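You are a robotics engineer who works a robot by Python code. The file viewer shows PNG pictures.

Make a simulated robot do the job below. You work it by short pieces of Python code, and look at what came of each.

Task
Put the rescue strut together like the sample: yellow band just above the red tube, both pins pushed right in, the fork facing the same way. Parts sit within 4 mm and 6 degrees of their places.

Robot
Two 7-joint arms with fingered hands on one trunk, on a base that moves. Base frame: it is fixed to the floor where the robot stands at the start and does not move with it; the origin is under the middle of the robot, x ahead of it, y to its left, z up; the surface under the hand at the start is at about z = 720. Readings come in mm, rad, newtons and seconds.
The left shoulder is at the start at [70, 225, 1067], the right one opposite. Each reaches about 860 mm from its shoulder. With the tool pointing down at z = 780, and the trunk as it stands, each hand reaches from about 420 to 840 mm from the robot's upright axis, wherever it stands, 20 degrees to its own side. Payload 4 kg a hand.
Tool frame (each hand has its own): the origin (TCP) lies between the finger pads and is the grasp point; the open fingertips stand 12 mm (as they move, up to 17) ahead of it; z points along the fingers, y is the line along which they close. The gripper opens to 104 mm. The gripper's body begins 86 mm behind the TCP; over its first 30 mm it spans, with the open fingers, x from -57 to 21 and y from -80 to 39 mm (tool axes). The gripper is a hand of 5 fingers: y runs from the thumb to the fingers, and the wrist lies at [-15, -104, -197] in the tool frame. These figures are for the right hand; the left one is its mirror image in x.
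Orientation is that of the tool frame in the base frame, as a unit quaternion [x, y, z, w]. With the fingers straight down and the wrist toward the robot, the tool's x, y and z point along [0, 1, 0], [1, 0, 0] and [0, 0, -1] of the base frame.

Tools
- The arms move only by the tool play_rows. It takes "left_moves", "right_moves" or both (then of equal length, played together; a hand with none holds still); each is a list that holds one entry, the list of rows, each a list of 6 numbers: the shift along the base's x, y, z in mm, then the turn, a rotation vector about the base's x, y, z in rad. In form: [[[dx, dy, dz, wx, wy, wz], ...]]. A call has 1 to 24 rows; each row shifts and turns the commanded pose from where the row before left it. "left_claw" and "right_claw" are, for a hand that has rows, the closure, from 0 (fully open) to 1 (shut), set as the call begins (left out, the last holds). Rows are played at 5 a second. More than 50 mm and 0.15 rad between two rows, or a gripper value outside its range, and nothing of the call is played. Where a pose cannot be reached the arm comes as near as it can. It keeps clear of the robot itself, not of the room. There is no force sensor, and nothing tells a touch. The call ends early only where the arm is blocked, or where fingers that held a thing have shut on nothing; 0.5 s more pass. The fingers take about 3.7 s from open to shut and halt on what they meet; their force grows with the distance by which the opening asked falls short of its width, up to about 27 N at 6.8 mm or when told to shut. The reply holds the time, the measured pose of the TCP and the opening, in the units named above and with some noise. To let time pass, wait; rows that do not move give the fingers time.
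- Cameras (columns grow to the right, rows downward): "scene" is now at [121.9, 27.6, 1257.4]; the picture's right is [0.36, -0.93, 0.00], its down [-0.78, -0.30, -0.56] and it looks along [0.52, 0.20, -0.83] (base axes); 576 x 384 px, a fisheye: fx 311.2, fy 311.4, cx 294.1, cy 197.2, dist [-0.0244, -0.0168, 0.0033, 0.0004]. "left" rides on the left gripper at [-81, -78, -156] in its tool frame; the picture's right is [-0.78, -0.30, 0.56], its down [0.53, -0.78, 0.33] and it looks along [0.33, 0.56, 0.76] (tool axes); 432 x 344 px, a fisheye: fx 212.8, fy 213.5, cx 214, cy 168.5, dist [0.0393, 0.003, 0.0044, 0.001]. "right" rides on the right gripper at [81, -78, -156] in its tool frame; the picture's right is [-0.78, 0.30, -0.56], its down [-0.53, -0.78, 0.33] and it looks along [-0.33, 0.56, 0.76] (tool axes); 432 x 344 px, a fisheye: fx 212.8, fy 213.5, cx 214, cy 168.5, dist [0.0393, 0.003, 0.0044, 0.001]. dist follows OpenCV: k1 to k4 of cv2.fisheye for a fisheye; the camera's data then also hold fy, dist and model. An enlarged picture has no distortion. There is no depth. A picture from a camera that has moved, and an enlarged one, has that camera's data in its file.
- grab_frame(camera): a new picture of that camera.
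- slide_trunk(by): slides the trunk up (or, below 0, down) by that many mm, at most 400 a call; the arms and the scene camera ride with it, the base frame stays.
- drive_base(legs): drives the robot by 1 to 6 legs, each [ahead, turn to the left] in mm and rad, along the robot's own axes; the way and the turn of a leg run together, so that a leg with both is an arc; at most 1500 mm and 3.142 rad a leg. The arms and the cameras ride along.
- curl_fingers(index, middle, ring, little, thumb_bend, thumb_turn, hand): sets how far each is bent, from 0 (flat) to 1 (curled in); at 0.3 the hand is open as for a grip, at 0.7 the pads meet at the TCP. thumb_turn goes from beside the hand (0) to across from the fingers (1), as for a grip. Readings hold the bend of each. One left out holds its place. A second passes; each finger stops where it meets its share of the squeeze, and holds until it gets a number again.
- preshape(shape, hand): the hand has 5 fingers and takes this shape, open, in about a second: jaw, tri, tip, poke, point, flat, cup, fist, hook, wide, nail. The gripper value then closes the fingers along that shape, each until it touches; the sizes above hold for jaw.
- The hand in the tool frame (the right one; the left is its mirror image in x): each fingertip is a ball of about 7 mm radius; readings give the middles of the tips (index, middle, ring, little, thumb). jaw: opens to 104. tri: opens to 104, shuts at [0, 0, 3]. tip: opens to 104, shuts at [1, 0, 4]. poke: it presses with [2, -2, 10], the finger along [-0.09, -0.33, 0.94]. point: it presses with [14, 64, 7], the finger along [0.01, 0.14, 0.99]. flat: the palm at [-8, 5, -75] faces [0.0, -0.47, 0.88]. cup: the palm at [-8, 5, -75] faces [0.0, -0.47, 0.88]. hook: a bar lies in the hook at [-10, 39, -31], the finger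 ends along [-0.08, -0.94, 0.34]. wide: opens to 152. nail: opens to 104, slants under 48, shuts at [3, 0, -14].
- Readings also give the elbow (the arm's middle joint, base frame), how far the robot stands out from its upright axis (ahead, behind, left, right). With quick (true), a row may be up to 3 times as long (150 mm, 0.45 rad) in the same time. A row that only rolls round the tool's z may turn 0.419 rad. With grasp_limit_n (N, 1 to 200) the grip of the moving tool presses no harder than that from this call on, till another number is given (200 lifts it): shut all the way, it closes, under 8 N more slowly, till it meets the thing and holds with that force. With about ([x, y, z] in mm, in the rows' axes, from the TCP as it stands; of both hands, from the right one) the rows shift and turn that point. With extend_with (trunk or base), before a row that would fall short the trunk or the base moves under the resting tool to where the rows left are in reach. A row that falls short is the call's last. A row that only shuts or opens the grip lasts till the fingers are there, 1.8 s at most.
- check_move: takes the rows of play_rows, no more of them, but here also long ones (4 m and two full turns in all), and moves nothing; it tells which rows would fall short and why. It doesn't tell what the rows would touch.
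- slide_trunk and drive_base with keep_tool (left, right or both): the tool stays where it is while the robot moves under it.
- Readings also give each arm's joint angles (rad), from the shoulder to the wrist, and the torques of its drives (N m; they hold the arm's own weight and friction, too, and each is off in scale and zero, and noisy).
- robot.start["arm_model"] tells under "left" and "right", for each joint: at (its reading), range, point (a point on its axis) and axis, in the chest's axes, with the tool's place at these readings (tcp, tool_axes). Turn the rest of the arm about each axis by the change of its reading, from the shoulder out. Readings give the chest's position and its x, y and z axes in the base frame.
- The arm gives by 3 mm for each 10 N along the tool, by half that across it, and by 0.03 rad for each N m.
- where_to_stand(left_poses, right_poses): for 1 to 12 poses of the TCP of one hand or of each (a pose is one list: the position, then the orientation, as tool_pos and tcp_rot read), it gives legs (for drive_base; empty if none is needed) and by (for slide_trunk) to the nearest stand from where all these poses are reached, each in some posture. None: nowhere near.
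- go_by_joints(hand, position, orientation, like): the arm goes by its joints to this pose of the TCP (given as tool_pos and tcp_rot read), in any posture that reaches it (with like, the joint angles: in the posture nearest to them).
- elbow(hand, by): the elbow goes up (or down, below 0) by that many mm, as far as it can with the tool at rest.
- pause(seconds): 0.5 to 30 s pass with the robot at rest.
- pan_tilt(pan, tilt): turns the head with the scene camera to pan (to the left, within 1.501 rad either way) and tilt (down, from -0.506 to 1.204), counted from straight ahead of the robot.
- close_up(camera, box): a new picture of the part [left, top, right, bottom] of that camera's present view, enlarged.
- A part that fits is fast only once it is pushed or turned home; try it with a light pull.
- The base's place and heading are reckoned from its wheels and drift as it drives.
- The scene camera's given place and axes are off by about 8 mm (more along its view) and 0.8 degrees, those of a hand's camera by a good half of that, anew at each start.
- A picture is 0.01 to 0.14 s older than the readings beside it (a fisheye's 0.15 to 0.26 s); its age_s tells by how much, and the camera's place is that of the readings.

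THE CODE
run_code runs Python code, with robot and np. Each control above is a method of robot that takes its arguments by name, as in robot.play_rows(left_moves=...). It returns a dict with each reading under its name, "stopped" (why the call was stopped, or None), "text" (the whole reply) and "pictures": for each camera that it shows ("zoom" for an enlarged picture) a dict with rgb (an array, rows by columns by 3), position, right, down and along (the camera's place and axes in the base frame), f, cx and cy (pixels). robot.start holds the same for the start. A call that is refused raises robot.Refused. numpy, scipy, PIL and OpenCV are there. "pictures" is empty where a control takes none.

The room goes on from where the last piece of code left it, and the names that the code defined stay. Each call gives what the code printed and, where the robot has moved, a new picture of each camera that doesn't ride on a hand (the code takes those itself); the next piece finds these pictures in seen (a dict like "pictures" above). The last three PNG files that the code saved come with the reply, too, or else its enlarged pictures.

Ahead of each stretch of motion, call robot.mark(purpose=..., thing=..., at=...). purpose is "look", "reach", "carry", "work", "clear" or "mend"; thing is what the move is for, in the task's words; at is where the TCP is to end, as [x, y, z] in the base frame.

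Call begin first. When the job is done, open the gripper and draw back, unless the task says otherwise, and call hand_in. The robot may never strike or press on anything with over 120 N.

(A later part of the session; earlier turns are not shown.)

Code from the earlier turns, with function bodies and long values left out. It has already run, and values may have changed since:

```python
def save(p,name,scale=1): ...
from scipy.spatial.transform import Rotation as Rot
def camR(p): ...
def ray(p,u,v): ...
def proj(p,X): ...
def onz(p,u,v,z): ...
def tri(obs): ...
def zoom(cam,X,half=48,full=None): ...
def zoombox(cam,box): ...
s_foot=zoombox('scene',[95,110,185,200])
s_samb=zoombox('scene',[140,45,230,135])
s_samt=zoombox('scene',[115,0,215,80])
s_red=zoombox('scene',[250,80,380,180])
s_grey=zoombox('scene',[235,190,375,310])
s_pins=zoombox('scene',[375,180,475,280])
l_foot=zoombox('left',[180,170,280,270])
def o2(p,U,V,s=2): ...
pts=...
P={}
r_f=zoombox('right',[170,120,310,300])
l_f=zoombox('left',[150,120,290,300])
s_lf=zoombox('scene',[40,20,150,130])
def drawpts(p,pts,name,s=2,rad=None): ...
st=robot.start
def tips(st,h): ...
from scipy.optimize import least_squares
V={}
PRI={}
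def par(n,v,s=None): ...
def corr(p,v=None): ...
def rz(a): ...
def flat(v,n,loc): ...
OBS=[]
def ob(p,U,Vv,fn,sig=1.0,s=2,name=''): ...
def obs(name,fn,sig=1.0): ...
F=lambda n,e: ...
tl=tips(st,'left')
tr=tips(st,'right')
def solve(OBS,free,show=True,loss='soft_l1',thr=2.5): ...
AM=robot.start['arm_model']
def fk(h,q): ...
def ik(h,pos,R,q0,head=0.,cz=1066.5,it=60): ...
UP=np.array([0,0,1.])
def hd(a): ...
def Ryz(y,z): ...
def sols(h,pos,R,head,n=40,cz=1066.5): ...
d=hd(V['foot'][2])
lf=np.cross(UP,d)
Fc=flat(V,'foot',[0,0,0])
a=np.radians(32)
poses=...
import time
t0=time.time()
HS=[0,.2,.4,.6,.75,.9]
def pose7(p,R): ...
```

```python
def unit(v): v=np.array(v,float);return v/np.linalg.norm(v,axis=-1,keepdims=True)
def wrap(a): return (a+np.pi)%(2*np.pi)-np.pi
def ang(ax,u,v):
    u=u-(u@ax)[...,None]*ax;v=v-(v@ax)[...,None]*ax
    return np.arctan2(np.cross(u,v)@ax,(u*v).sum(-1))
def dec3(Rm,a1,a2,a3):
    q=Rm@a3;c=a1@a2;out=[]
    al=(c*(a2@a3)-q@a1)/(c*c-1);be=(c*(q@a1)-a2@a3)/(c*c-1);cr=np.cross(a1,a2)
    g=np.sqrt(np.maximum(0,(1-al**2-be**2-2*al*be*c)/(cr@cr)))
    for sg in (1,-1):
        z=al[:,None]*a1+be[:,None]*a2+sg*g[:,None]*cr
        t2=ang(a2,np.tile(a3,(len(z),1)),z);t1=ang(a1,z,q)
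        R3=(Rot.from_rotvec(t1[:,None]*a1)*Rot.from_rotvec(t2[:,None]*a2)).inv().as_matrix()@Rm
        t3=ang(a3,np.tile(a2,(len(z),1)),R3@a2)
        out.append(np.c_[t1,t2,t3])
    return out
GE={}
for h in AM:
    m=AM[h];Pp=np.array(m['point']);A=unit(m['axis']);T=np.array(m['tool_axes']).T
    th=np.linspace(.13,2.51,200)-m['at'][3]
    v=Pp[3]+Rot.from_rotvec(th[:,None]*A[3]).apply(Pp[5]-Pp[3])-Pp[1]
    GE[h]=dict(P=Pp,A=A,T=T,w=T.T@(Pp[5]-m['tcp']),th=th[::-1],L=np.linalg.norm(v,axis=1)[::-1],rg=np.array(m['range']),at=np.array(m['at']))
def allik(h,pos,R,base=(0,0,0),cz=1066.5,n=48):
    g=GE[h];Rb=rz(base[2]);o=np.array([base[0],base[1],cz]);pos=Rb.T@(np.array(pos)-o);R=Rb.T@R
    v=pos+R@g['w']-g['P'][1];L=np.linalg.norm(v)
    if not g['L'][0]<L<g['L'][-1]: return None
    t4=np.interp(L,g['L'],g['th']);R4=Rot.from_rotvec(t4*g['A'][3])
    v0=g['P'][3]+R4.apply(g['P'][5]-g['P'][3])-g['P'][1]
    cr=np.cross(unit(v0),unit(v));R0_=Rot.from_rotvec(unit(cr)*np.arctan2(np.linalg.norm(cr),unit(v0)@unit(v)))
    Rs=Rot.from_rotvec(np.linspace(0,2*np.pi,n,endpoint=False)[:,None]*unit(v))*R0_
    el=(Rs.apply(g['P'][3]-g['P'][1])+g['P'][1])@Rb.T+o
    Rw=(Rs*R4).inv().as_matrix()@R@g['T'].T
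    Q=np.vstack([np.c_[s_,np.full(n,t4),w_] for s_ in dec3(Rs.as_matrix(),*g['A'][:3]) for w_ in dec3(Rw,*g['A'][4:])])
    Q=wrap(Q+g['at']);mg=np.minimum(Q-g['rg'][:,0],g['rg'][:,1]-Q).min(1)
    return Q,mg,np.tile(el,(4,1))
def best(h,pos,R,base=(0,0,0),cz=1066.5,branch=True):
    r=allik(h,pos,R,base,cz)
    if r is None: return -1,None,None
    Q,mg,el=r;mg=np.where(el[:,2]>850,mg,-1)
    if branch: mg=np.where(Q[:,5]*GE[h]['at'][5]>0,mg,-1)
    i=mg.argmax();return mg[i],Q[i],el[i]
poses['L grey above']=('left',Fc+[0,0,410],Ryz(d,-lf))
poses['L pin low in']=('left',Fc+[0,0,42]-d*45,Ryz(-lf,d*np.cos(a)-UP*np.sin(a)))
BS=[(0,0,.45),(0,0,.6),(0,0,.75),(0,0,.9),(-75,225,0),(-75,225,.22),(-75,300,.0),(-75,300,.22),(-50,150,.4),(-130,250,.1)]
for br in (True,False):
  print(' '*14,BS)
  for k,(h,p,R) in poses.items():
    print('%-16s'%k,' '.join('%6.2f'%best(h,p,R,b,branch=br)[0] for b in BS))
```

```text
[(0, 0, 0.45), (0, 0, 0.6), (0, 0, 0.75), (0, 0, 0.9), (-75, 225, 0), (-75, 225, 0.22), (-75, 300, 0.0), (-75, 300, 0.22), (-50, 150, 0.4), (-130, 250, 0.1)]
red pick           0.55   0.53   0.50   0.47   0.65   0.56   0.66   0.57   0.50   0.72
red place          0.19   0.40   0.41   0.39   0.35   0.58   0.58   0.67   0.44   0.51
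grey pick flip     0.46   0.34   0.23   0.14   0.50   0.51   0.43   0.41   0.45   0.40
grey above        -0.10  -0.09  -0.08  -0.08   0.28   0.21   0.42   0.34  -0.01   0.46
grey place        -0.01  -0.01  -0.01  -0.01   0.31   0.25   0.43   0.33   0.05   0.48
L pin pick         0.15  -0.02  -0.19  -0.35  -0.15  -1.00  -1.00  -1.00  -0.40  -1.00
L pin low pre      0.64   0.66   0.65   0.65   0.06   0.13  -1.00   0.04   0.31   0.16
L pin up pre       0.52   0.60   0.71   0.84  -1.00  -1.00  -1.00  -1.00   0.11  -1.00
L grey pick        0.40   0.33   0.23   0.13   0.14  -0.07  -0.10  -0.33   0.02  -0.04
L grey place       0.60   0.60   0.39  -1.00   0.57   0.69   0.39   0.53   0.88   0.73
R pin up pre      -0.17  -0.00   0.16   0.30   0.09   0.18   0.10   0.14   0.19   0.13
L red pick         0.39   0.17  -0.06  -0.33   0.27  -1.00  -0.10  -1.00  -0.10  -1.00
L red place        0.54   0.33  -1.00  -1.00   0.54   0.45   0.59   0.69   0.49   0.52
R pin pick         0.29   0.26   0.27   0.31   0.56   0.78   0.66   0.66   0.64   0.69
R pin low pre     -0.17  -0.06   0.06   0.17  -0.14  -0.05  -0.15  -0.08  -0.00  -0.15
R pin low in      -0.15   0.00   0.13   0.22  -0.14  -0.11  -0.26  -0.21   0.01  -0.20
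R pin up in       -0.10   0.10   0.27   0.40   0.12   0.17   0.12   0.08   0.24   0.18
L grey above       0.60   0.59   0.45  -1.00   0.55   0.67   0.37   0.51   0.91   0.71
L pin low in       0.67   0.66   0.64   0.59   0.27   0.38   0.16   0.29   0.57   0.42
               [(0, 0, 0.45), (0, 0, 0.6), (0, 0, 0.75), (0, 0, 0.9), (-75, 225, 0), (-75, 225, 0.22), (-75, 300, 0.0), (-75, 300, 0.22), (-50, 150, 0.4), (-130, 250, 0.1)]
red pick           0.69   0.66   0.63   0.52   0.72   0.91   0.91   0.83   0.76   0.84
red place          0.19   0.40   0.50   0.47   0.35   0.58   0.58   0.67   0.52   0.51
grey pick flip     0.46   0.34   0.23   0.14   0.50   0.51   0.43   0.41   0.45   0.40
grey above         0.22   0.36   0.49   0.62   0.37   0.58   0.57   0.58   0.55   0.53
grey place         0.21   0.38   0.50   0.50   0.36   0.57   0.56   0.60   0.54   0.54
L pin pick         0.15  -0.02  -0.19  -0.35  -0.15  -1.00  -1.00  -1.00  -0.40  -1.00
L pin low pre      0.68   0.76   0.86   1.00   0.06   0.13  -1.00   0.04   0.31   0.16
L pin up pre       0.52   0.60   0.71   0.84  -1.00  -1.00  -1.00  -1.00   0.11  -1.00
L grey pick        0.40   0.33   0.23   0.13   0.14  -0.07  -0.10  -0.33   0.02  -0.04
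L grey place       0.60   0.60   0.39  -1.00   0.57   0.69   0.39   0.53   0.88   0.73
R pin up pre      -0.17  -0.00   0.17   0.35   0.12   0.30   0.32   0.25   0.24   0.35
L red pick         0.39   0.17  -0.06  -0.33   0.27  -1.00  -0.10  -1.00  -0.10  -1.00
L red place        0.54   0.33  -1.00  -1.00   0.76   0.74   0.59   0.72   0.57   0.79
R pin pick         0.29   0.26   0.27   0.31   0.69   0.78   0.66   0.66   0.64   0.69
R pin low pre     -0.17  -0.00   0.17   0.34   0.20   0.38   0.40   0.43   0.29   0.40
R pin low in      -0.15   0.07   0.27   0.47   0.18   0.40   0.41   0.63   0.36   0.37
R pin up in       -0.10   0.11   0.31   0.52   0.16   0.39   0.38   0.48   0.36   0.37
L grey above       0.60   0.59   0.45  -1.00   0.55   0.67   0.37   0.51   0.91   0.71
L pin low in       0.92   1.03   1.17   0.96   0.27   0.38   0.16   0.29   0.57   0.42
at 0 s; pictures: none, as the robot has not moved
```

```python
keys=['L red pick','L red place','L grey pick','L grey above','L grey place','R pin pick','R pin low pre','R pin low in','R pin up pre','R pin up in']
res_=[]
for back in (0,40,80):
  for side in (100,150,200,250,300):
    for H in (-.15,0,.15,.3,.45,.6):
        b=-d*back+lf*side;b=(b[0],b[1],H)
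        m=[best(*poses[k],b)[0] if k[0]=='L' else best(*poses[k],b,branch=False)[0] for k in keys]
        res_.append((min(m),min(m[1:]),back,side,H,np.round(m,2)))
for r_ in sorted(res_,key=lambda x:-x[0])[:8]: print(r_[2:])
print()
for r_ in sorted(res_,key=lambda x:-x[1])[:8]: print(r_[2:])
b=lf*200;b=(b[0],b[1],.1)
for k in keys:
    for br in (True,False):
        m,q,el=best(*poses[k],b,branch=br);print(k,br,round(m,2),q,el)
```

```text
(40, 300, -0.15, array([0.24, 0.51, 0.13, 0.42, 0.44, 0.51, 0.28, 0.21, 0.2 , 0.19]))
(40, 250, 0, array([0.18, 0.51, 0.12, 0.57, 0.59, 0.65, 0.25, 0.21, 0.17, 0.2 ]))
(40, 200, 0.15, array([0.11, 0.44, 0.12, 0.76, 0.77, 0.76, 0.22, 0.22, 0.16, 0.21]))
(0, 150, 0.3, array([0.14, 0.35, 0.11, 0.83, 0.78, 0.71, 0.17, 0.22, 0.1 , 0.21]))
(0, 300, -0.15, array([0.31, 0.52, 0.09, 0.29, 0.31, 0.66, 0.26, 0.25, 0.18, 0.2 ]))
(0, 100, 0.45, array([0.08, 0.5 , 0.14, 0.81, 0.81, 0.53, 0.16, 0.23, 0.11, 0.23]))
(0, 200, 0.15, array([0.2 , 0.46, 0.08, 0.62, 0.63, 0.76, 0.2 , 0.23, 0.11, 0.2 ]))
(0, 250, 0, array([0.25, 0.45, 0.08, 0.44, 0.46, 0.66, 0.24, 0.24, 0.14, 0.2 ]))

(80, 250, 0, array([-1.  ,  0.55,  0.15,  0.72,  0.73,  0.65,  0.24,  0.18,  0.19,  0.18]))
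(80, 100, 0.45, array([-1.  ,  0.69,  0.15,  0.77,  0.76,  0.66,  0.22,  0.24,  0.22,  0.27]))
(40, 100, 0.45, array([-0.04,  0.75,  0.15,  0.8 ,  0.79,  0.62,  0.19,  0.24,  0.17,  0.26]))
(80, 150, 0.3, array([-1.  ,  0.65,  0.14,  0.87,  0.89,  0.8 ,  0.22,  0.22,  0.2 ,  0.24]))
(80, 200, 0.15, array([-1.  ,  0.51,  0.14,  0.91,  0.85,  0.75,  0.23,  0.2 ,  0.19,  0.21]))
(40, 300, -0.15, array([0.24, 0.51, 0.13, 0.42, 0.44, 0.51, 0.28, 0.21, 0.2 , 0.19]))
(40, 150, 0.3, array([0.04, 0.5 , 0.13, 0.88, 0.89, 0.7 , 0.2 , 0.22, 0.16, 0.23]))
(40, 250, 0, array([0.18, 0.51, 0.12, 0.57, 0.59, 0.65, 0.25, 0.21, 0.17, 0.2 ]))
L red pick True 0.27 [ 1.323 -0.127 -1.619  1.045  0.719 -1.303  1.441] [323.132 396.142 986.158]
L red pick False 0.27 [ 1.323 -0.127 -1.619  1.045  0.719 -1.303  1.441] [323.132 396.142 986.158]
L red place True 0.44 [ 1.336  1.438 -2.007  1.71  -2.421 -0.79  -1.033] [  29.257  754.81  1044.061]
L red place False 0.78 [ 0.591  1.44  -1.179  1.71   0.552  0.729  2.227] [  11.766  753.16  1019.957]
L grey pick True 0.13 [ 0.992 -0.275 -1.592  1.648  0.364 -1.805  1.596] [274.465 343.771 895.358]
L grey pick False 0.13 [ 0.992 -0.275 -1.592  1.648  0.364 -1.805  1.596] [274.465 343.771 895.358]
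L grey above True 0.59 [ 0.496  0.677  0.474  1.923  1.693 -1.322  1.115] [117.194 652.346 853.998]
L grey above False 0.59 [ 0.496  0.677  0.474  1.923  1.693 -1.322  1.115] [117.194 652.346 853.998]
L grey place True 0.61 [-0.047  0.898  0.364  1.904  2.117 -0.851  0.601] [-13.08  688.171 865.935]
L grey place False 0.61 [-0.047  0.898  0.364  1.904  2.117 -0.851  0.601] [-13.08  688.171 865.935]
R pin pick True 0.5 [ 1.74   1.472 -2.025  1.52  -0.674  1.016  2.497] [ 132.286 -341.713 1066.325]
R pin pick False 0.76 [ 0.24   1.321 -0.243  1.52   2.1   -1.226 -0.443] [ 119.685 -334.898  987.379]
R pin low pre True -0.11 [ 0.842 -0.24  -1.716  1.689  2.976  1.201 -3.116] [271.626  98.636 854.138]
R pin low pre False 0.16 [ 0.842 -0.24  -1.716  1.689 -0.166 -1.201  0.026] [271.626  98.636 854.138]
R pin low in True -0.08 [ 1.628 -0.472 -2.229  1.474 -2.944  0.894 -2.25 ] [ 317.744  170.269 1070.905]
R pin low in False 0.18 [ 0.88  -0.224 -1.56   1.474 -0.063 -0.953 -0.111] [282.973  95.124 864.648]
R pin up pre True 0.05 [ 1.527 -0.347 -1.697  1.849 -2.785  1.337 -2.786] [ 337.307  138.685 1050.722]
R pin up pre False 0.07 [ 1.205 -0.33  -1.554  1.849  0.19  -1.425  0.041] [320.343 132.047 957.69 ]
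R pin up in True 0.13 [ 1.597 -0.269 -1.732  1.621 -2.714  1.023 -2.85 ] [ 349.295  115.74  1071.623]
R pin up in False 0.15 [ 1.407 -0.252 -1.594  1.621  0.354 -1.097  0.085] [ 347.298  110.458 1015.04 ]
at 0 s; pictures: none, as the robot has not moved
```

```python
HS_=np.array([[6,21,8,7],[-11,21,9,7],[-27,15,4,7],[-42,15,-10,7],[0,-21,6,8],[8,50,-25,10],[-11,52,-25,10],[-30,50,-28,10],[-47,45,-38,10],[12,35,-75,12],[-48,25,-82,12],[-18,-10,-110,40],[-18,-50,-130,42],[0,-60,-75,22],[0,-50,-25,10],[-15,-71,-153,42],[-15,-104,-197,55],[85,-85,-165,24]],float)
def spheres(h,p,R):
    S=HS_[:,:3]*([1,1,1] if h=='right' else [-1,1,1]);return p+S@R.T,HS_[:,3]
def Rpin(a,roll): return Rot.from_rotvec(-d*roll).as_matrix()@Ryz(lf,d*np.cos(a)-UP*np.sin(a))
def stand(back,side,H): b=-d*back+lf*side;return (b[0],b[1],H)
for b in [stand(80,250,0),stand(100,200,.15),stand(100,150,.3),stand(150,250,.1),stand(100,250,.35)]:
    print('base',np.round(b,2),'grey',round(best(*poses['L grey pick'],b)[0],2),'pinpick',round(best(*poses['R pin pick'],b)[0],2),[round(best(*poses[k],b)[0],2) for k in ('L red place','L grey above')])
    for aa in (0,20,32,45):
        row=[]
        for ro in (-30,0,20,40):
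            R=Rpin(np.radians(aa),np.radians(ro))
            S,r_=spheres('right',Fc+[0,0,42],R);cl=(S[:,2]-r_).min()-V['tz']
            m=[min(best('right',Fc+[0,0,z]-d*x,R,b,branch=br)[0] for x in (135,45)) for z in (42,182) for br in (True,False)]
            row.append('r%3d cl%4d lo %5.2f/%5.2f up %5.2f/%5.2f'%(ro,cl,*m))
        print('  a',aa,' | '.join(row))
```

```text
base [-132.24  226.74    0.  ] grey 0.15 pinpick 0.65 [np.float64(0.55), np.float64(0.72)]
  a 0 r-30 cl -98 lo  0.09/ 0.09 up  0.19/ 0.19 | r  0 cl -67 lo  0.17/ 0.17 up  0.07/ 0.21 | r 20 cl -32 lo  0.10/ 0.16 up -0.11/ 0.17 | r 40 cl  -6 lo -0.06/ 0.10 up  0.02/ 0.09
  a 20 r-30 cl -44 lo  0.24/ 0.24 up  0.25/ 0.28 | r  0 cl  -5 lo -0.02/ 0.19 up -0.10/ 0.20 | r 20 cl  15 lo -0.05/ 0.09 up  0.07/ 0.09 | r 40 cl   0 lo -0.06/-0.05 up -0.05/-0.05
  a 32 r-30 cl -11 lo  0.29/ 0.29 up -0.01/ 0.32 | r  0 cl  25 lo -0.16/ 0.18 up  0.14/ 0.19 | r 20 cl  19 lo  0.03/ 0.03 up  0.04/ 0.04 | r 40 cl   4 lo -0.15/-0.15 up -0.14/-0.14
  a 45 r-30 cl  19 lo  0.27/ 0.31 up  0.03/ 0.35 | r  0 cl  25 lo  0.11/ 0.15 up  0.15/ 0.16 | r 20 cl  18 lo -0.03/-0.03 up -0.02/-0.02 | r 40 cl   9 lo -0.30/-0.30 up -0.27/-0.27
base [-140.94  173.6     0.15] grey 0.15 pinpick 0.57 [np.float64(0.51), np.float64(0.93)]
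  a 0 r-30 cl -98 lo  0.06/ 0.06 up  0.18/ 0.18 | r  0 cl -67 lo  0.16/ 0.16 up  0.15/ 0.21 | r 20 cl -32 lo  0.14/ 0.14 up -0.01/ 0.17 | r 40 cl  -6 lo -0.04/ 0.08 up  0.03/ 0.09
  a 20 r-30 cl -44 lo  0.23/ 0.23 up  0.27/ 0.29 | r  0 cl  -5 lo -0.01/ 0.18 up -0.01/ 0.20 | r 20 cl  15 lo -0.04/ 0.08 up  0.06/ 0.09 | r 40 cl   0 lo -0.07/-0.07 up -0.04/-0.04
  a 32 r-30 cl -11 lo  0.29/ 0.29 up -0.02/ 0.34 | r  0 cl  25 lo -0.09/ 0.18 up  0.16/ 0.20 | r 20 cl  19 lo  0.02/ 0.03 up  0.05/ 0.05 | r 40 cl   4 lo -0.19/-0.19 up -0.15/-0.15
  a 45 r-30 cl  19 lo  0.19/ 0.32 up -0.07/ 0.37 | r  0 cl  25 lo  0.14/ 0.16 up  0.17/ 0.18 | r 20 cl  18 lo -0.04/-0.04 up -0.02/-0.02 | r 40 cl   9 lo -1.00/-1.00 up -0.33/-0.33
base [-130.11  124.78    0.3 ] grey 0.14 pinpick 0.57 [np.float64(0.65), np.float64(0.86)]
  a 0 r-30 cl -98 lo  0.05/ 0.05 up  0.19/ 0.19 | r  0 cl -67 lo  0.16/ 0.16 up  0.12/ 0.21 | r 20 cl -32 lo  0.14/ 0.15 up  0.07/ 0.16 | r 40 cl  -6 lo  0.04/ 0.09 up  0.05/ 0.09
  a 20 r-30 cl -44 lo  0.25/ 0.25 up  0.29/ 0.30 | r  0 cl  -5 lo  0.02/ 0.20 up  0.05/ 0.20 | r 20 cl  15 lo -0.02/ 0.09 up  0.05/ 0.10 | r 40 cl   0 lo -0.07/-0.07 up -0.03/-0.03
  a 32 r-30 cl -11 lo  0.32/ 0.32 up -0.04/ 0.35 | r  0 cl  25 lo -0.01/ 0.21 up  0.18/ 0.22 | r 20 cl  19 lo -0.02/ 0.05 up  0.07/ 0.07 | r 40 cl   4 lo -0.20/-0.20 up -0.14/-0.14
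  a 45 r-30 cl  19 lo  0.14/ 0.36 up -0.21/ 0.42 | r  0 cl  25 lo  0.14/ 0.20 up  0.17/ 0.23 | r 20 cl  18 lo -0.02/-0.02 up  0.02/ 0.02 | r 40 cl   9 lo -1.00/-1.00 up -1.00/-1.00
base [-200.58  211.58    0.1 ] grey 0.05 pinpick 0.47 [np.float64(0.51), np.float64(1.0)]
  a 0 r-30 cl -98 lo  0.09/ 0.09 up  0.24/ 0.24 | r  0 cl -67 lo  0.20/ 0.20 up  0.18/ 0.28 | r 20 cl -32 lo  0.19/ 0.19 up -0.16/ 0.25 | r 40 cl  -6 lo -0.07/ 0.14 up  0.10/ 0.18
  a 20 r-30 cl -44 lo  0.26/ 0.26 up  0.24/ 0.34 | r  0 cl  -5 lo -0.04/ 0.23 up -0.09/ 0.27 | r 20 cl  15 lo -0.01/ 0.13 up  0.11/ 0.17 | r 40 cl   0 lo -0.02/-0.02 up  0.02/ 0.02
  a 32 r-30 cl -11 lo  0.31/ 0.31 up  0.02/ 0.38 | r  0 cl  25 lo -0.18/ 0.22 up  0.18/ 0.26 | r 20 cl  19 lo  0.07/ 0.07 up  0.11/ 0.11 | r 40 cl   4 lo -0.14/-0.14 up -0.09/-0.09
  a 45 r-30 cl  19 lo  0.33/ 0.33 up  0.14/ 0.40 | r  0 cl  25 lo  0.18/ 0.18 up  0.22/ 0.22 | r 20 cl  18 lo -0.02/-0.02 up  0.02/ 0.02 | r 40 cl   9 lo -1.00/-1.00 up -0.33/-0.33
base [-151.77  222.41    0.35] grey -0.25 pinpick 0.66 [np.float64(0.48), np.float64(0.98)]
  a 0 r-30 cl -98 lo  0.43/ 0.43 up  0.50/ 0.54 | r  0 cl -67 lo  0.33/ 0.53 up  0.07/ 0.55 | r 20 cl -32 lo  0.14/ 0.52 up -0.05/ 0.50 | r 40 cl  -6 lo  0.00/ 0.46 up  0.09/ 0.43
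  a 20 r-30 cl -44 lo  0.62/ 0.62 up  0.24/ 0.51 | r  0 cl  -5 lo  0.01/ 0.57 up -0.10/ 0.51 | r 20 cl  15 lo  0.04/ 0.47 up  0.25/ 0.44 | r 40 cl   0 lo  0.05/ 0.34 up  0.24/ 0.32
  a 32 r-30 cl -11 lo  0.45/ 0.69 up  0.01/ 0.46 | r  0 cl  25 lo -0.21/ 0.58 up  0.15/ 0.54 | r 20 cl  19 lo  0.22/ 0.44 up  0.25/ 0.42 | r 40 cl   4 lo  0.17/ 0.28 up  0.27/ 0.27
  a 45 r-30 cl  19 lo  0.25/ 0.69 up -0.04/ 0.47 | r  0 cl  25 lo  0.02/ 0.59 up  0.38/ 0.59 | r 20 cl  18 lo  0.23/ 0.42 up  0.23/ 0.42 | r 40 cl   9 lo  0.21/ 0.21 up  0.22/ 0.23
at 0 s; pictures: none, as the robot has not moved
```

```python
def tobase(p,R,b): Rb=rz(b[2]);return Rb.T@(np.array(p)-[b[0],b[1],0]),Rb.T@R
CUR={h:(np.array(st[h+'_tool_pos']),Rot.from_quat(st[h+'_tcp_rot']).as_matrix()) for h in ('left','right')}
def torows(p0,R0,L):
    rows=[]
    for p,R in L:
        rows.append([*map(float,p-p0),*map(float,Rot.from_matrix(R@R0.T).as_rotvec())]);p0,R0=p,R
    return rows
def chk(h,L):
    try: return robot.check_move(**{h+'_moves':[torows(*CUR[h],L)]})['text']
    except robot.Refused as e: return 'REFUSED '+str(e)
b=stand(80,250,0.03)
up=lambda pr,z:(pr[0]+[0,0,z],pr[1])
g=tobase(*poses['L grey pick'][1:],b)
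print(chk('left',[up(g,120),g,up(g,150),tobase(*poses['L grey above'][1:],b),tobase(*poses['L grey place'][1:],b)]))
g=poses['L red pick'][1:]
print(chk('left',[up(g,120),g,up(g,150),up(tobase(*poses['L red place'][1:],b),80),tobase(*poses['L red place'][1:],b)]))
for aa,ro in ((32,0),(45,-25),(40,10)):
    a_=np.radians(aa);R=Rpin(a_,np.radians(ro))
    g=(flat(V,'pin2',[0,0,100]),Ryz(hd(.9),-UP*np.cos(a_)+hd(.9+np.pi/2)*np.sin(a_)))
    print(aa,ro,chk('right',[up(g,60),g,up(g,100)]+[tobase(Fc+[0,0,z]-d*x,R,b) for z,x in ((42,135),(42,45),(42,135),(182,135),(182,40))]))
```

```text
left hand would fall short: row 1, 2, 3, 4, 5 (row 1: joint 4 at its end (1 is at the shoulder); short by 557.0 mm and 0.052 rad; another posture of the arm reaches the last pose; with extend_with the robot looks for a place from which the rows are in reach)
left fingertips at the last pose, as now bent (base frame): [[615.0, 313.0, 1009.0], [616.0, 312.0, 992.0], [617.0, 316.0, 975.0], [610.0, 334.0, 960.0], [500.0, 292.0, 1003.0]]
every row is in reach
left fingertips at the last pose, as now bent (base frame): [[615.0, 313.0, 874.0], [616.0, 312.0, 857.0], [617.0, 316.0, 840.0], [610.0, 334.0, 825.0], [500.0, 292.0, 868.0]]
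32 0 right hand would fall short: row 1, 2, 3, 4, 5, 6, 7 (row 1: joint 7 at its end (1 is at the shoulder); short by 20.0 mm and 0.087 rad; another posture of the arm reaches the last pose; with extend_with the robot looks for a place from which the rows are in reach)
right fingertips at the last pose, as now bent (base frame): [[506.0, 356.0, 896.0], [515.0, 359.0, 910.0], [521.0, 360.0, 927.0], [513.0, 356.0, 949.0], [530.0, 241.0, 902.0]]
45 -25 right hand would fall short: row 1, 2, 3, 4, 5, 6, 7, 8 (row 1: joint 7 at its end (1 is at the shoulder); short by 9.0 mm and 0.052 rad; another posture of the arm reaches the last pose; with extend_with the robot looks for a place from which the rows are in reach)
right fingertips at the last pose, as now bent (base frame): [[505.0, 353.0, 922.0], [518.0, 351.0, 932.0], [528.0, 347.0, 946.0], [528.0, 335.0, 967.0], [529.0, 247.0, 877.0]]
40 10 right hand would fall short: row 1, 2, 3, 4, 5, 6, 7, 8 (row 1: joint 7 at its end (1 is at the shoulder); short by 15.0 mm and 0.07 rad; another posture of the arm reaches the last pose; with extend_with the robot looks for a place from which the rows are in reach)
right fingertips at the last pose, as now bent (base frame): [[505.0, 354.0, 886.0], [516.0, 359.0, 898.0], [524.0, 363.0, 914.0], [518.0, 364.0, 937.0], [530.0, 242.0, 912.0]]
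at 0 s; pictures: scene
```

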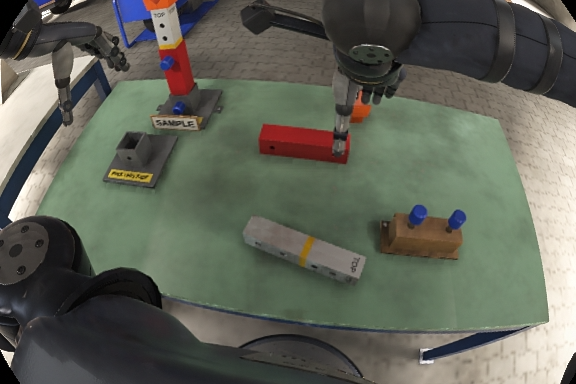

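```python
from scipy.spatial.transform import Slerp
from scipy.ndimage import gaussian_filter1d
CMD={'left':(np.array([307.8,394.5,1051.7]),Ryz([1,0,0],-UP)),'right':(np.array([436.,67.4,974.5]),Ryz([1,0,0],-UP))}
CUR=CMD
LAST=dict(robot.start);LOG=[]
def path(start,L,v=40,w=.12,n=None,blend=.6,ease=True):
    W=[start]+list(L)
    seg=[max(np.linalg.norm(b[0]-a[0])/v,Rot.from_matrix(b[1]@a[1].T).magnitude()/w,1e-3) for a,b in zip(W,W[1:])]
    T=np.r_[0,np.cumsum(seg)];N=400;t=np.linspace(0,T[-1],N)
    X=np.c_[[np.interp(t,T,[x[0][i] for x in W]) for i in range(3)]].T
    Q=Slerp(T,Rot.from_matrix([x[1] for x in W]))(t).as_quat()
    for i in range(1,N):
        if Q[i]@Q[i-1]<0:Q[i]*=-1
    Y=np.c_[X,Q]
    if blend and len(L)>1:
        Y=gaussian_filter1d(np.vstack([2*Y[0]-Y[:0:-1],Y,2*Y[-1]-Y[-2::-1]]),blend*N/T[-1],axis=0)[N-1:2*N-1]
    if n is None: n=int(np.ceil(T[-1]+(1.6 if ease and T[-1]>1 else 0)))
    sp=np.ones(n)
    if ease and n>=5: sp[[0,-1]]=.4;sp[[1,-2]]=.8
    elif ease and n>=3: sp[[0,-1]]=.6
    u=np.cumsum(sp)/sp.sum()*T[-1]
    Z=np.array([np.interp(u,t,Y[:,i]) for i in range(7)]).T
    return [(z[:3],Rot.from_quat(z[3:]).as_matrix()) for z in Z]
def meas(h,r=None): r=r or LAST;return np.array(r[h+'_tool_pos']),Rot.from_quat(r[h+'_tcp_rot']).as_matrix()
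def rep(r,hs=('left','right')):
    LAST.update(r);LOG.append(r)
    if r['stopped']: print('STOPPED',r['stopped'])
    for h in hs:
        p,R=meas(h)
        print(h,'t',r['time'],'pos',p,'err',(p-CMD[h][0]).round(1),Rot.from_matrix(R@CMD[h][1].T).as_rotvec(),'open',r[h+'_opening'],'q',np.round(r[h+'_joint angles'],2))
def play(left=None,right=None,quiet=False,**kw):
    D={h:L for h,L in (('left',left),('right',right)) if L is not None}
    n=max(map(len,D.values()));D={h:L+[L[-1]]*(n-len(L)) for h,L in D.items()}
    for i in range(0,n,24):
        r=robot.play_rows(**{h+'_moves':[torows(*CMD[h],L[i:i+24])] for h,L in D.items()},**kw)
        for h,L in D.items(): CMD[h]=L[i:i+24][-1]
        if r['stopped'] or 'short' in r['text']:
            print(r['text']);break
    rep(r,() if quiet else tuple(D));return r
def track(h,L,q0,base=(0,0,0)):
    q=np.array(q0);out=[]
    for p,R in L:
        p,R=tobase(p,R,base);q,e,P_=ik(h,p,R,q);out.append((q,e,rz(base[2])@P_[3]+[base[0],base[1],0]))
    return out
B2=stand(85,245,.3);print(B2)
A_=np.radians(28)
def Rpick(yaw,a=A_): return Ryz(hd(yaw),-UP*np.cos(a)+hd(yaw+np.pi/2)*np.sin(a))
def neg(h,p,R,b,sg=-1):
    Q,mg,el=allik(h,p,R,b);ok=(Q[:,5]*sg>0)&(mg>.1)&(el[:,2]>850)
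    for i in np.where(ok)[0][::3]: print('    ',round(mg[i],2),Q[i].round(2),el[i].round())
for yaw in (-.4,0.2,.8,1.3,1.8):
    print('yaw',yaw);neg('right',flat(V,'pin1',[0,0,105]),Rpick(yaw),B2)
for z,x in ((42,135),(42,50),(182,135),(182,45)):
    print(z,x);neg('right',Fc+[0,0,z]-d*x,Rpin(A_,np.radians(8)),B2)
print(robot.grab_frame(camera='right')['pictures']['right']['position'])
```

```text
(np.float64(-136.04045954658994), np.float64(220.7781541873032), 0.3)
yaw -0.4
     0.29 [-0.86  1.21  0.79  2.11  0.94 -0.89  1.27] [  24. -294.  988.]
     0.4 [-0.41  0.95  0.6   2.11  0.89 -1.17  1.02] [  23. -253.  892.]
     0.15 [ 1.02 -0.19  1.36  2.11 -0.3  -1.86 -0.65] [253. 150. 897.]
     0.19 [ 1.35 -0.21  1.64  2.11 -0.55 -1.72 -0.98] [287. 168. 995.]
     0.26 [ 1.68 -0.14  1.91  2.11 -0.74 -1.5  -1.26] [ 302.  150. 1097.]
     0.4 [ 1.98  0.01  2.15  2.11 -0.87 -1.25 -1.51] [ 296.   99. 1188.]
     0.24 [ 2.24  0.21  2.33  2.11 -0.94 -0.97 -1.75] [ 269.   23. 1254.]
     0.1 [ 2.48  0.46  2.46  2.11 -0.92 -0.69 -2.03] [ 226.  -67. 1286.]
     0.4 [ 2.01  1.86 -2.17  2.11  0.94 -0.8   1.36] [  29. -300. 1023.]
     0.15 [-0.42  2.42 -0.6   2.11 -0.71 -0.43 -2.49] [ 173. -157. 1278.]
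     0.4 [-0.01  2.05 -0.65  2.11  0.33 -0.32  2.45] [ 101. -253. 1209.]
     0.4 [ 0.71  1.83 -1.12  2.11  0.83 -0.52  1.72] [  57. -294. 1123.]
yaw 0.2
     0.14 [-1.01  1.35  0.89  1.79  1.85 -0.77  0.12] [  54. -297. 1026.]
     0.72 [-0.4   1.12  0.57  1.79  1.58 -1.08  0.17] [  52. -273.  937.]
     0.61 [-0.1   0.87  0.58  1.79  1.35 -1.4   0.14] [  70. -223.  861.]
     0.3 [ 1.75  0.1   1.95  1.79 -1.1  -1.71 -1.65] [ 321.   72. 1117.]
     0.4 [ 2.02  0.24  2.16  1.79 -1.34 -1.41 -1.76] [ 303.   22. 1193.]
     0.23 [ 2.26  0.43  2.34  1.79 -1.56 -1.1  -1.8 ] [ 267.  -47. 1243.]
     0.68 [ 1.68  1.74 -1.89  1.79  1.96 -0.67  0.07] [  60. -298. 1056.]
     0.15 [-0.57  2.41 -0.63  1.79 -1.94 -0.69 -1.7 ] [ 202. -149. 1258.]
     0.38 [-0.32  2.17 -0.56  1.79 -2.48 -0.44 -1.35] [ 149. -219. 1228.]
     0.72 [ 1.07  1.73 -1.38  1.79  2.11 -0.58 -0.01] [  67. -296. 1086.]
yaw 0.8
     0.58 [ 0.56  1.47 -0.68  1.4   2.28 -1.19 -0.65] [ 130. -275. 1035.]
     0.59 [ 0.19  1.23 -0.01  1.4   1.95 -1.41 -0.51] [ 127. -259.  962.]
     0.34 [ 0.25  0.99  0.24  1.4   1.65 -1.67 -0.45] [ 140. -221.  899.]
     0.17 [ 1.75  0.24  2.    1.4  -1.46 -1.83 -1.91] [ 324.   28. 1116.]
     0.32 [ 1.97  0.37  2.25  1.4  -1.75 -1.57 -1.9 ] [ 307.  -17. 1173.]
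     0.46 [ 1.45  1.5  -1.67  1.4   2.4  -1.13 -0.71] [ 135. -274. 1059.]
     0.18 [-0.72  2.24 -0.33  1.4  -2.69 -1.03 -1.48] [ 215. -181. 1205.]
yaw 1.3
     0.4 [ 1.2   1.25 -1.28  1.09  2.27 -1.61 -1.04] [ 198. -233. 1028.]
     0.22 [ 0.78  1.13 -0.54  1.09  1.95 -1.79 -0.93] [ 197. -220.  971.]
     0.21 [ 1.83  0.36  2.25  1.09 -1.93 -1.8  -2.06] [ 319.  -11. 1133.]
     0.13 [ 1.93  1.18 -2.42  1.09  2.73 -1.44 -1.26] [ 215. -220. 1101.]
     0.45 [ 1.41  1.26 -1.59  1.09  2.38 -1.56 -1.09] [ 201. -233. 1047.]
yaw 1.8
     0.13 [ 1.8   0.37  2.41  0.87 -2.3  -1.88 -2.26] [ 321.  -11. 1121.]
     0.19 [ 1.64  1.01 -2.02  0.87  2.46 -1.81 -1.54] [ 259. -176. 1070.]
42 135
     0.32 [ 1.45 -0.08 -2.06  1.77  0.13 -1.19  0.51] [ 294.  163. 1018.]
     0.43 [ 1.18  0.03 -1.8   1.77  0.01 -1.21  0.17] [284. 126. 935.]
     0.46 [ 0.88  0.05 -1.53  1.77 -0.11 -1.2  -0.16] [241. 104. 857.]
     0.27 [ 1.54 -0.13 -2.14  1.77  0.17 -1.18  0.62] [ 290.  178. 1044.]
42 50
     0.39 [ 1.42 -0.01 -1.99  1.55  0.15 -0.94  0.38] [ 301.  143. 1010.]
     0.46 [ 1.17  0.06 -1.69  1.55  0.07 -0.97  0.04] [287. 116. 935.]
     0.45 [ 0.9   0.05 -1.39  1.55 -0.01 -0.98 -0.3 ] [247. 106. 865.]
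     0.25 [ 1.65 -0.15 -2.26  1.55  0.2  -0.89  0.73] [ 288.  184. 1079.]
182 135
     0.38 [ 1.72 -0.02 -1.83  1.92  0.46 -1.24  0.36] [ 302.  147. 1111.]
     0.43 [ 1.41  0.03 -1.59  1.92  0.34 -1.37  0.04] [ 305.  134. 1014.]
     0.39 [ 1.1  -0.01 -1.34  1.92  0.18 -1.45 -0.28] [274. 135. 921.]
     0.1 [ 2.28 -0.3  -2.23  1.92  0.57 -0.9   1.01] [ 197.  205. 1260.]
     0.27 [ 2.01 -0.13 -2.05  1.92  0.55 -1.07  0.67] [ 264.  172. 1197.]
182 45
     0.45 [ 1.68  0.05 -1.82  1.69  0.49 -0.99  0.19] [ 311.  126. 1097.]
     0.48 [ 1.39  0.08 -1.52  1.69  0.39 -1.12 -0.13] [ 310.  117. 1009.]
     0.43 [ 1.11  0.03 -1.24  1.69  0.26 -1.22 -0.44] [280. 125. 927.]
     0.3 [ 0.86 -0.1  -0.98  1.69  0.11 -1.27 -0.75] [226. 150. 862.]
     0.24 [ 2.1  -0.16 -2.25  1.69  0.53 -0.74  0.76] [ 250.  176. 1218.]
     0.39 [ 1.86 -0.01 -2.    1.69  0.52 -0.89  0.4 ] [ 295.  142. 1151.]
[ 358.2  149.4 1129. ]
at 0 s; pictures: none, as the robot has not moved
```

```python
parkR=(np.array([420.,-340,975]),Rpick(0.0))
neg('right',*parkR,(0,0,0))
q0=np.array(AM['right']['at'])
Q,mg,el=allik('right',*parkR)
for i in np.where((Q[:,5]<0)&(mg>.15)&(el[:,2]>850))[0][::2]:
    zs=[];ps=[]
    for t in np.linspace(0,1,21):
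        p,R,P_,_=fk('right',q0+(Q[i]-q0)*t);p=p+[0,0,1066.5];S,r_=spheres('right',p,R);zs.append((S[:,2]-r_).min());ps.append(p)
    print(Q[i].round(2),'minz',round(min(zs)),np.round(ps[5]),np.round(ps[10]),np.round(ps[15]))
```

```text
0.36 [-0.68  1.38  1.05  2.15  1.73 -1.17  0.61] [  49. -552. 1024.]
     0.36 [ 0.09  1.12  0.52  2.15  1.55 -1.53  0.64] [  99. -527.  935.]
     0.13 [ 0.38  0.83  0.48  2.15  1.38 -1.88  0.6 ] [ 166. -474.  871.]
     0.17 [ 2.32 -0.23  1.97  2.15 -1.53 -1.59 -1.62] [ 314. -169. 1282.]
     0.34 [ 2.61 -0.06  2.21  2.15 -1.7  -1.23 -1.6 ] [ 247. -222. 1346.]
     0.11 [ 2.86  0.17  2.41  2.15 -1.91 -0.89 -1.51] [ 174. -294. 1373.]
     0.12 [ 2.85  1.84 -2.4   2.15  1.67 -1.29  0.63] [  63. -547.  992.]
     0.36 [ 0.5   2.03 -0.52  2.15  2.2  -0.62  0.33] [  20. -526. 1195.]
     0.36 [ 1.24  1.77 -1.02  2.15  1.87 -0.94  0.55] [  28. -552. 1092.]
[-0.68  1.38  1.05  2.15  1.73 -1.17  0.61] minz 946 [ 334.  106. 1158.] [ 549. -196. 1227.] [ 565. -409. 1056.]
[-0.06  1.22  0.59  2.15  1.61 -1.41  0.64] minz 948 [ 313.  134. 1162.] [ 529. -113. 1290.] [ 597. -332. 1098.]
[ 0.2   1.02  0.49  2.15  1.5  -1.64  0.63] minz 951 [ 296.  153. 1178.] [ 513.  -84. 1336.] [ 607. -301. 1130.]
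[ 2.32 -0.23  1.97  2.15 -1.53 -1.59 -1.62] minz 952 [ 105.  174. 1376.] [-118. -327. 1508.] [ 154. -644. 1185.]
[ 2.52 -0.12  2.14  2.15 -1.64 -1.35 -1.62] minz 952 [ 102.  161. 1393.] [-162. -345. 1485.] [ 111. -662. 1143.]
[ 2.7   0.01  2.29  2.15 -1.76 -1.11 -1.58] minz 944 [ 104.  147. 1410.] [-199. -361. 1461.] [  73. -674. 1094.]
[ 1.84  1.73 -1.55  2.15  1.8  -1.06  0.59] minz 944 [ 354.   94. 1049.] [ 489.   -2. 1214.] [ 587. -251. 1131.]
[ 0.3   2.22 -0.48  2.15  2.61 -0.46 -0.01] minz 932 [ 328.   53. 1056.] [ 503. -128. 1160.] [ 549. -350. 1031.]
[ 0.5   2.03 -0.52  2.15  2.2  -0.62  0.33] minz 937 [ 335.   73. 1058.] [ 497.  -85. 1175.] [ 563. -307. 1056.]
[ 0.87  1.84 -0.73  2.15  1.96 -0.83  0.5 ] minz 941 [ 337.   92. 1062.] [ 492.  -42. 1199.] [ 578. -267. 1084.]
at 0 s; pictures: none, as the robot has not moved
```

```python
def bestpos(h,p,R,b,cz=1066.5):
    r=allik(h,p,R,b,cz,n=96)
    if r is None: return -1,None,None
    Q,mg,el=r;sg=1 if h=='right' else -1
    mg=np.where((Q[:,5]*sg>0)&(Q[:,4]*sg<0.5)&(Q[:,6]*sg<1)&(Q[:,2]<.7)&(el[:,2]>860),mg,-1);i=mg.argmax()
    return round(mg[i],2),Q[i].round(2),el[i].round()
for B in (stand(85,245,.3),stand(70,260,.35),stand(100,280,.3)):
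  print('B',np.round(B,2))
  for aa,ro in ((30,20),(30,28),(35,22),(40,20)):
    R=Rpin(np.radians(aa),np.radians(ro));S,r_=spheres('right',Fc+[0,0,42],R)
    print(aa,ro,'cl',round((S[:,2]-r_).min()-V['tz']),[bestpos('right',Fc+[0,0,z]-d*x,R,B)[0] for z,x in ((42,135),(42,50),(182,135),(182,45))],bestpos('right',Fc+[0,0,42]-d*135,R,B)[1:])
  for yaw in (-.6,-.3,0): print(' pick',yaw,bestpos('right',flat(V,'pin1',[0,0,105]),Rpick(yaw,.56),B),bestpos('right',flat(V,'pin1',[0,0,185]),Rpick(yaw,.56),B)[0])
  for c in (35,45,55):
    c_=np.radians(c)
    print(' fork',c,bestpos('right',flat(V,'fork',[0,0,42]),Rpick(V['fork'][2]-np.pi/2,c_),B),bestpos('right',Fc+[0,0,372],Rpick(V['foot'][2],c_),B))
  print(' grey',[bestpos(*poses['L grey pick'],(B[0],B[1],H))[0] for H in (-.3,-.15,0,.1)],[bestpos(*poses[k],B) for k in ('L red place','L grey above','L grey place')])
```

```text
B [-136.04  220.78    0.3 ]
30 20 cl 19 [np.float64(0.18), np.float64(0.2), np.float64(0.22), np.float64(0.19)] (array([ 1.61, -0.21, -2.12,  1.7 , -2.69,  1.16, -2.72]), array([ 277.,  202., 1067.]))
30 28 cl 13 [np.float64(0.12), np.float64(0.1), np.float64(0.12), np.float64(0.04)] (array([ 1.65, -0.28, -2.13,  1.64, -2.52,  1.16, -2.85]), array([ 264.,  221., 1081.]))
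35 22 cl 18 [np.float64(0.19), np.float64(0.16), np.float64(0.18), np.float64(0.1)] (array([ 1.63, -0.21, -2.09,  1.66, -2.54,  1.12, -2.78]), array([ 276.,  203., 1075.]))
40 20 cl 19 [np.float64(0.21), np.float64(0.17), np.float64(0.2), np.float64(0.06)] (array([ 1.65, -0.19, -2.07,  1.65, -2.47,  1.06, -2.77]), array([ 279.,  198., 1081.]))
 pick -0.6 (np.float64(0.33), array([-0.76,  1.15,  0.69,  2.19, -2.41,  0.99, -1.59]), array([  17., -288.,  965.])) 0.29
 pick -0.3 (np.float64(0.46), array([-0.63,  1.06,  0.69,  2.05, -2.04,  0.93, -2.2 ]), array([  11., -277.,  936.])) 0.43
 pick 0 (np.float64(0.29), array([-0.62,  1.14,  0.69,  1.88, -1.62,  0.9 , -2.71]), array([  29., -283.,  955.])) 0.38
 fork 35 (np.float64(0.6), array([ 1.46,  0.48, -1.97,  0.77, -2.26,  0.89, -0.78]), array([ 323.,  -15., 1026.])) (np.float64(0.51), array([ 1.95,  0.11, -1.57,  1.26, -1.75,  1.04, -1.56]), array([ 295.,  101., 1190.]))
 fork 45 (np.float64(0.41), array([ 1.48,  0.53, -2.09,  0.91, -2.45,  0.8 , -0.41]), array([ 320.,  -34., 1031.])) (np.float64(0.6), array([ 1.92,  0.2 , -1.59,  1.38, -1.81,  0.87, -1.41]), array([ 305.,   75., 1179.]))
 fork 55 (np.float64(0.22), array([ 1.54,  0.51, -2.34,  0.98, -2.64,  0.74,  0.06]), array([ 322.,  -30., 1043.])) (np.float64(0.67), array([ 1.84,  0.27, -1.55,  1.47, -1.96,  0.75, -1.24]), array([ 315.,   54., 1153.]))
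 grey [np.float64(0.47), np.float64(0.34), np.float64(0.17), np.float64(0.06)] [(np.float64(0.4), array([ 0.63,  0.71, -0.65,  1.33,  2.46, -0.71, -0.01]), array([-39., 701., 866.])), (np.float64(0.97), array([ 0.92,  0.58, -0.24,  1.54,  1.71, -1.01,  0.94]), array([ 36., 694., 914.])), (np.float64(0.99), array([ 0.67,  0.6 , -0.28,  1.53,  1.88, -0.88,  0.62]), array([-11., 685., 863.]))]
B [-124.64  238.67    0.35]
30 20 cl 19 [np.float64(0.2), np.float64(0.21), np.float64(0.29), np.float64(0.27)] (array([ 1.71, -0.2 , -2.21,  1.82, -2.66,  1.19, -2.55]), array([ 289.,  238., 1099.]))
30 28 cl 13 [np.float64(0.19), np.float64(0.19), np.float64(0.2), np.float64(0.14)] (array([ 1.63, -0.19, -2.12,  1.76, -2.56,  1.26, -2.81]), array([ 292.,  236., 1075.]))
35 22 cl 18 [np.float64(0.25), np.float64(0.25), np.float64(0.27), np.float64(0.2)] (array([ 1.61, -0.12, -2.07,  1.78, -2.59,  1.21, -2.75]), array([ 304.,  217., 1069.]))
40 20 cl 19 [np.float64(0.28), np.float64(0.26), np.float64(0.27), np.float64(0.19)] (array([ 1.63, -0.1 , -2.06,  1.78, -2.53,  1.15, -2.72]), array([ 308.,  211., 1075.]))
 pick -0.6 (np.float64(0.31), array([ 1.17,  1.94, -1.58,  2.2 , -2.51,  0.62, -1.16]), array([  38., -276., 1106.])) 0.27
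 pick -0.3 (np.float64(0.45), array([ 1.38,  1.96, -1.72,  2.06, -1.91,  0.44, -2.01]), array([  26., -279., 1084.])) 0.42
 pick 0 (np.float64(0.2), array([ 2.33,  2.1 , -2.24,  1.88, -1.56,  0.93, -2.8 ]), array([  24., -259.,  953.])) 0.31
 fork 35 (np.float64(0.55), array([ 1.51,  0.65, -2.02,  0.97, -2.31,  0.91, -0.68]), array([ 338.,  -29., 1040.])) (np.float64(0.64), array([ 1.96,  0.24, -1.56,  1.43, -1.79,  1.08, -1.48]), array([ 321.,   98., 1191.]))
 fork 45 (np.float64(0.36), array([ 1.53,  0.69, -2.15,  1.08, -2.51,  0.83, -0.33]), array([ 335.,  -42., 1045.])) (np.float64(0.73), array([ 1.93,  0.33, -1.58,  1.53, -1.86,  0.92, -1.32]), array([ 328.,   72., 1179.]))
 fork 55 (np.float64(0.15), array([ 1.6 ,  0.64, -2.41,  1.14, -2.71,  0.78,  0.15]), array([ 338.,  -32., 1059.])) (np.float64(0.8), array([ 1.84,  0.39, -1.54,  1.62, -2.01,  0.8 , -1.16]), array([ 338.,   52., 1152.]))
 grey [np.float64(0.43), np.float64(0.28), np.float64(0.11), np.float64(0.0)] [(np.float64(0.39), array([ 0.66,  0.68, -0.74,  1.37,  2.47, -0.66, -0.01]), array([-39., 719., 867.])), (np.float64(0.93), array([ 0.94,  0.55, -0.32,  1.59,  1.7 , -0.96,  0.98]), array([ 34., 713., 915.])), (np.float64(0.94), array([ 0.7 ,  0.58, -0.37,  1.57,  1.86, -0.82,  0.65]), array([-13., 704., 863.]))]
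B [-158.26  251.7     0.3 ]
30 20 cl 19 [np.float64(0.18), np.float64(0.2), np.float64(0.29), np.float64(0.25)] (array([ 1.78, -0.22, -2.29,  1.78, -2.67,  1.05, -2.5 ]), array([ 249.,  234., 1121.]))
30 28 cl 13 [np.float64(0.2), np.float64(0.16), np.float64(0.19), np.float64(0.11)] (array([ 1.71, -0.2 , -2.19,  1.72, -2.55,  1.12, -2.79]), array([ 255.,  230., 1099.]))
35 22 cl 18 [np.float64(0.27), np.float64(0.23), np.float64(0.25), np.float64(0.16)] (array([ 1.69, -0.13, -2.15,  1.75, -2.57,  1.07, -2.73]), array([ 266.,  211., 1093.]))
40 20 cl 19 [np.float64(0.29), np.float64(0.24), np.float64(0.25), np.float64(0.13)] (array([ 1.7 , -0.11, -2.13,  1.73, -2.5 ,  1.  , -2.71]), array([ 269.,  205., 1099.]))
 pick -0.6 (np.float64(0.45), array([-0.66,  1.12,  0.67,  2.06, -2.32,  0.97, -1.75]), array([  -1., -252.,  953.])) 0.42
 pick -0.3 (np.float64(0.6), array([-0.53,  1.05,  0.67,  1.91, -1.96,  0.96, -2.35]), array([   2., -241.,  927.])) 0.57
 pick 0 (np.float64(0.16), array([-0.49,  1.15,  0.62,  1.73, -1.56,  0.96, -2.84]), array([  23., -248.,  948.])) 0.26
 fork 35 (np.float64(0.54), array([ 1.43,  0.44, -1.98,  0.57, -2.14,  0.78, -0.94]), array([ 301.,   28., 1017.])) (np.float64(0.6), array([ 1.95,  0.2 , -1.57,  1.3 , -1.72,  1.02, -1.62]), array([ 279.,  105., 1187.]))
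 fork 45 (np.float64(0.47), array([ 1.46,  0.52, -2.1 ,  0.76, -2.36,  0.69, -0.52]), array([ 298.,    1., 1023.])) (np.float64(0.68), array([ 1.91,  0.28, -1.59,  1.4 , -1.77,  0.85, -1.48]), array([ 287.,   78., 1175.]))
 fork 55 (np.float64(0.24), array([ 1.48,  0.53, -2.27,  0.84, -2.62,  0.63, -0.04]), array([ 298.,   -4., 1028.])) (np.float64(0.75), array([ 1.83,  0.35, -1.55,  1.49, -1.9 ,  0.72, -1.33]), array([ 295.,   57., 1149.]))
 grey [np.float64(0.43), np.float64(0.25), np.float64(0.06), np.float64(-0.06)] [(np.float64(0.39), array([ 0.69,  0.65, -0.74,  1.31,  2.47, -0.64, -0.01]), array([-39., 723., 868.])), (np.float64(0.98), array([ 1.01,  0.61, -0.44,  1.53,  1.77, -0.85,  0.95]), array([ 19., 734., 935.])), (np.float64(0.96), array([ 0.75,  0.6 , -0.44,  1.51,  1.9 , -0.76,  0.62]), array([-19., 718., 875.]))]
at 0 s; pictures: none, as the robot has not moved
```

```python
A_=np.radians(35)
parkR=(np.array([480.,-400,950]),Rpick(-.55,A_))
gR=(flat(V,'red',[0,-35,27]),Ryz(hd(V['red'][2]),-UP))
PR=path(CMD['right'],[parkR],v=44)
PL=path(CMD['left'],[(gR[0]+[-40,50,170],gR[1]),up(gR,85)],n=len(PR)+2)
print(len(PR),len(PL))
def gap(pl,pr):
    a,ra=spheres('left',*pl);b,rb=spheres('right',*pr)
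    return (np.linalg.norm(a[:,None]-b[None],axis=2)-ra[:,None]-rb[None]).min()
print([round(gap(PL[i],PR[min(i,len(PR)-1)])) for i in range(len(PL))])
print(chk('right',PR));print(chk('left',PL+[gR]))
print(bestpos('right',*parkR,(0,0,0)))
print(np.abs(np.array(torows(*CMD['right'],PR))).max(0))
```

```text
13 15
[170, 174, 183, 197, 216, 237, 262, 288, 316, 346, 377, 403, 413, 408, 401]
every row is in reach
right fingertips at the last pose, as now bent (base frame): [[533.0, -424.0, 952.0], [527.0, -436.0, 941.0], [518.0, -450.0, 935.0], [504.0, -469.0, 942.0], [430.0, -368.0, 949.0]]
every row is in reach
left fingertips at the last pose, as now bent (base frame): [[645.0, 147.0, 745.0], [642.0, 163.0, 744.0], [640.0, 180.0, 748.0], [634.0, 194.0, 767.0], [529.0, 128.0, 746.0]]
(np.float64(0.38), array([-0.36,  1.27,  0.69,  2.14, -1.9 ,  1.15, -1.98]), array([  55., -544.,  982.]))
[ 3.86  41.     2.149  0.052  0.015  0.047]
at 0 s; pictures: scene
```

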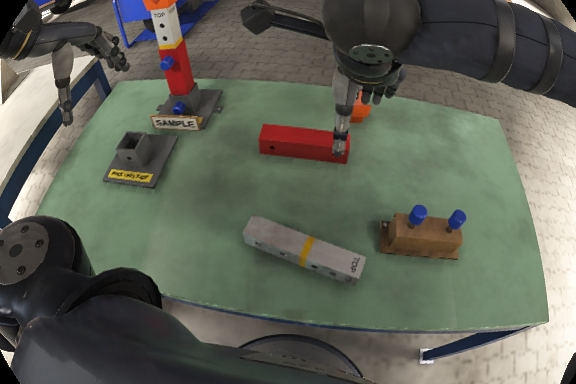

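```python
robot.mark(purpose='reach',thing='red tube',at=gR[0].tolist())
r=play(left=PL,right=PR,left_claw=.2)
print(r['text']);print(r['pictures'].keys())
def grab(c):
    p=dict(robot.grab_frame(camera=c)['pictures'][c]);p['cam']=c;return p
L1=grab('left');R1=grab('right');S1=grab('scene')
save(L1,'a.png',2);save(R1,'b.png',2)
for h,p in (('left',L1),('right',R1)):
    for pos,R in (meas(h),CMD[h]): print(h,R.T@(p['position']-pos),(R.T@camR(p)).T.ravel()*1000)
print(S1['position'],camR(S1).T*1000)
```

```text
left t 3.7 pos [586.2 139.1 833.3] err [-0.8 -1.5  0.6] [-0.001 -0.004  0.001] open 84.6 q [ 1.12  0.58 -1.1   1.83  0.62 -1.65  1.21]
right t 3.7 pos [ 480.5 -399.1  950. ] err [0.5 0.9 0. ] [-0.004  0.004 -0.003] open 103.7 q [ 1.74  1.74 -1.6   2.14 -1.82  0.9  -1.89]
time: 3.7
left_tool_pos: [586.2, 139.1, 833.3]
left_tcp_rot: [0.627, 0.779, 0.001, 0.002]
left_opening: 84.6
left_shape: jaw
left_bend: [0.38, 0.38, 0.38, 0.39, 0.37, 0.98]
left_fingertips: [[-6.4, 49.0, 3.7], [11.0, 49.3, 3.4], [28.5, 49.5, -0.8], [42.8, 50.1, -15.1], [0.2, -48.1, 2.8]]
left_joint angles: [1.115, 0.583, -1.1, 1.827, 0.618, -1.649, 1.206]
left_joint torques: [20.52, 1.83, 4.15, 2.87, -0.78, 0.39, 0.05]
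left_elbow: [331.0, 392.3, 949.1]
right_tool_pos: [480.5, -399.1, 950.0]
right_tcp_rot: [0.834, 0.465, 0.26, -0.146]
right_opening: 103.7
right_shape: jaw
right_bend: [0.3, 0.3, 0.3, 0.3, 0.3, 0.97]
right_fingertips: [[5.7, 58.0, 2.7], [-10.8, 59.0, 4.2], [-27.9, 59.2, 0.4], [-42.8, 56.8, -19.5], [0.6, -59.6, 2.0]]
right_joint angles: [1.744, 1.735, -1.595, 2.138, -1.817, 0.902, -1.887]
right_joint torques: [2.94, -2.4, 5.68, 0.51, -0.39, -0.69, 0.01]
right_elbow: [38.2, -553.9, 1061.7]
left joints allow a turn about the tool's z of: [3.665, -2.094]
right joints allow a turn about the tool's z of: [5.585, -0.524]
trunk travel left (down, up): [-562.0, 378.0]
robot x, y, heading: [-0.2, 0.0, 0.001]
stands out: [658.0, 270.0, 466.0, 617.0]
chest position: [0.9, 0.1, 1066.1]
chest axes: [[1.0, 0.0, -0.0001], [0.0, 1.0, 0.0], [0.0001, 0.0, 1.0]]
head pan, tilt: [0.365, 0.981]
dict_keys([])
left [ -80.268  -77.364 -155.167] [-776.116 -297.064  556.143  534.669 -777.654  330.846  334.104  554.18   762.439]
left [ -81.336  -79.003 -155.649] [-777.398 -294.151  555.9    533.398 -776.748  335.     333.153  556.998  760.8  ]
right [  80.     -76.794 -156.443] [-776.151  296.654 -556.483 -535.662 -775.729  333.597 -332.737  556.953  761.031]
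right [  81.966  -76.607 -155.387] [-774.101  293.806 -560.831 -534.804 -777.478  330.89  -338.837  556.021  759.018]
[ 121.8   27.4 1257. ] [[ 356.7 -934.2    0. ]
 [-776.  -296.3 -556.8]
 [ 520.2  198.6 -830.6]]
at 4 s; pictures: scene, a.png, b.png
```

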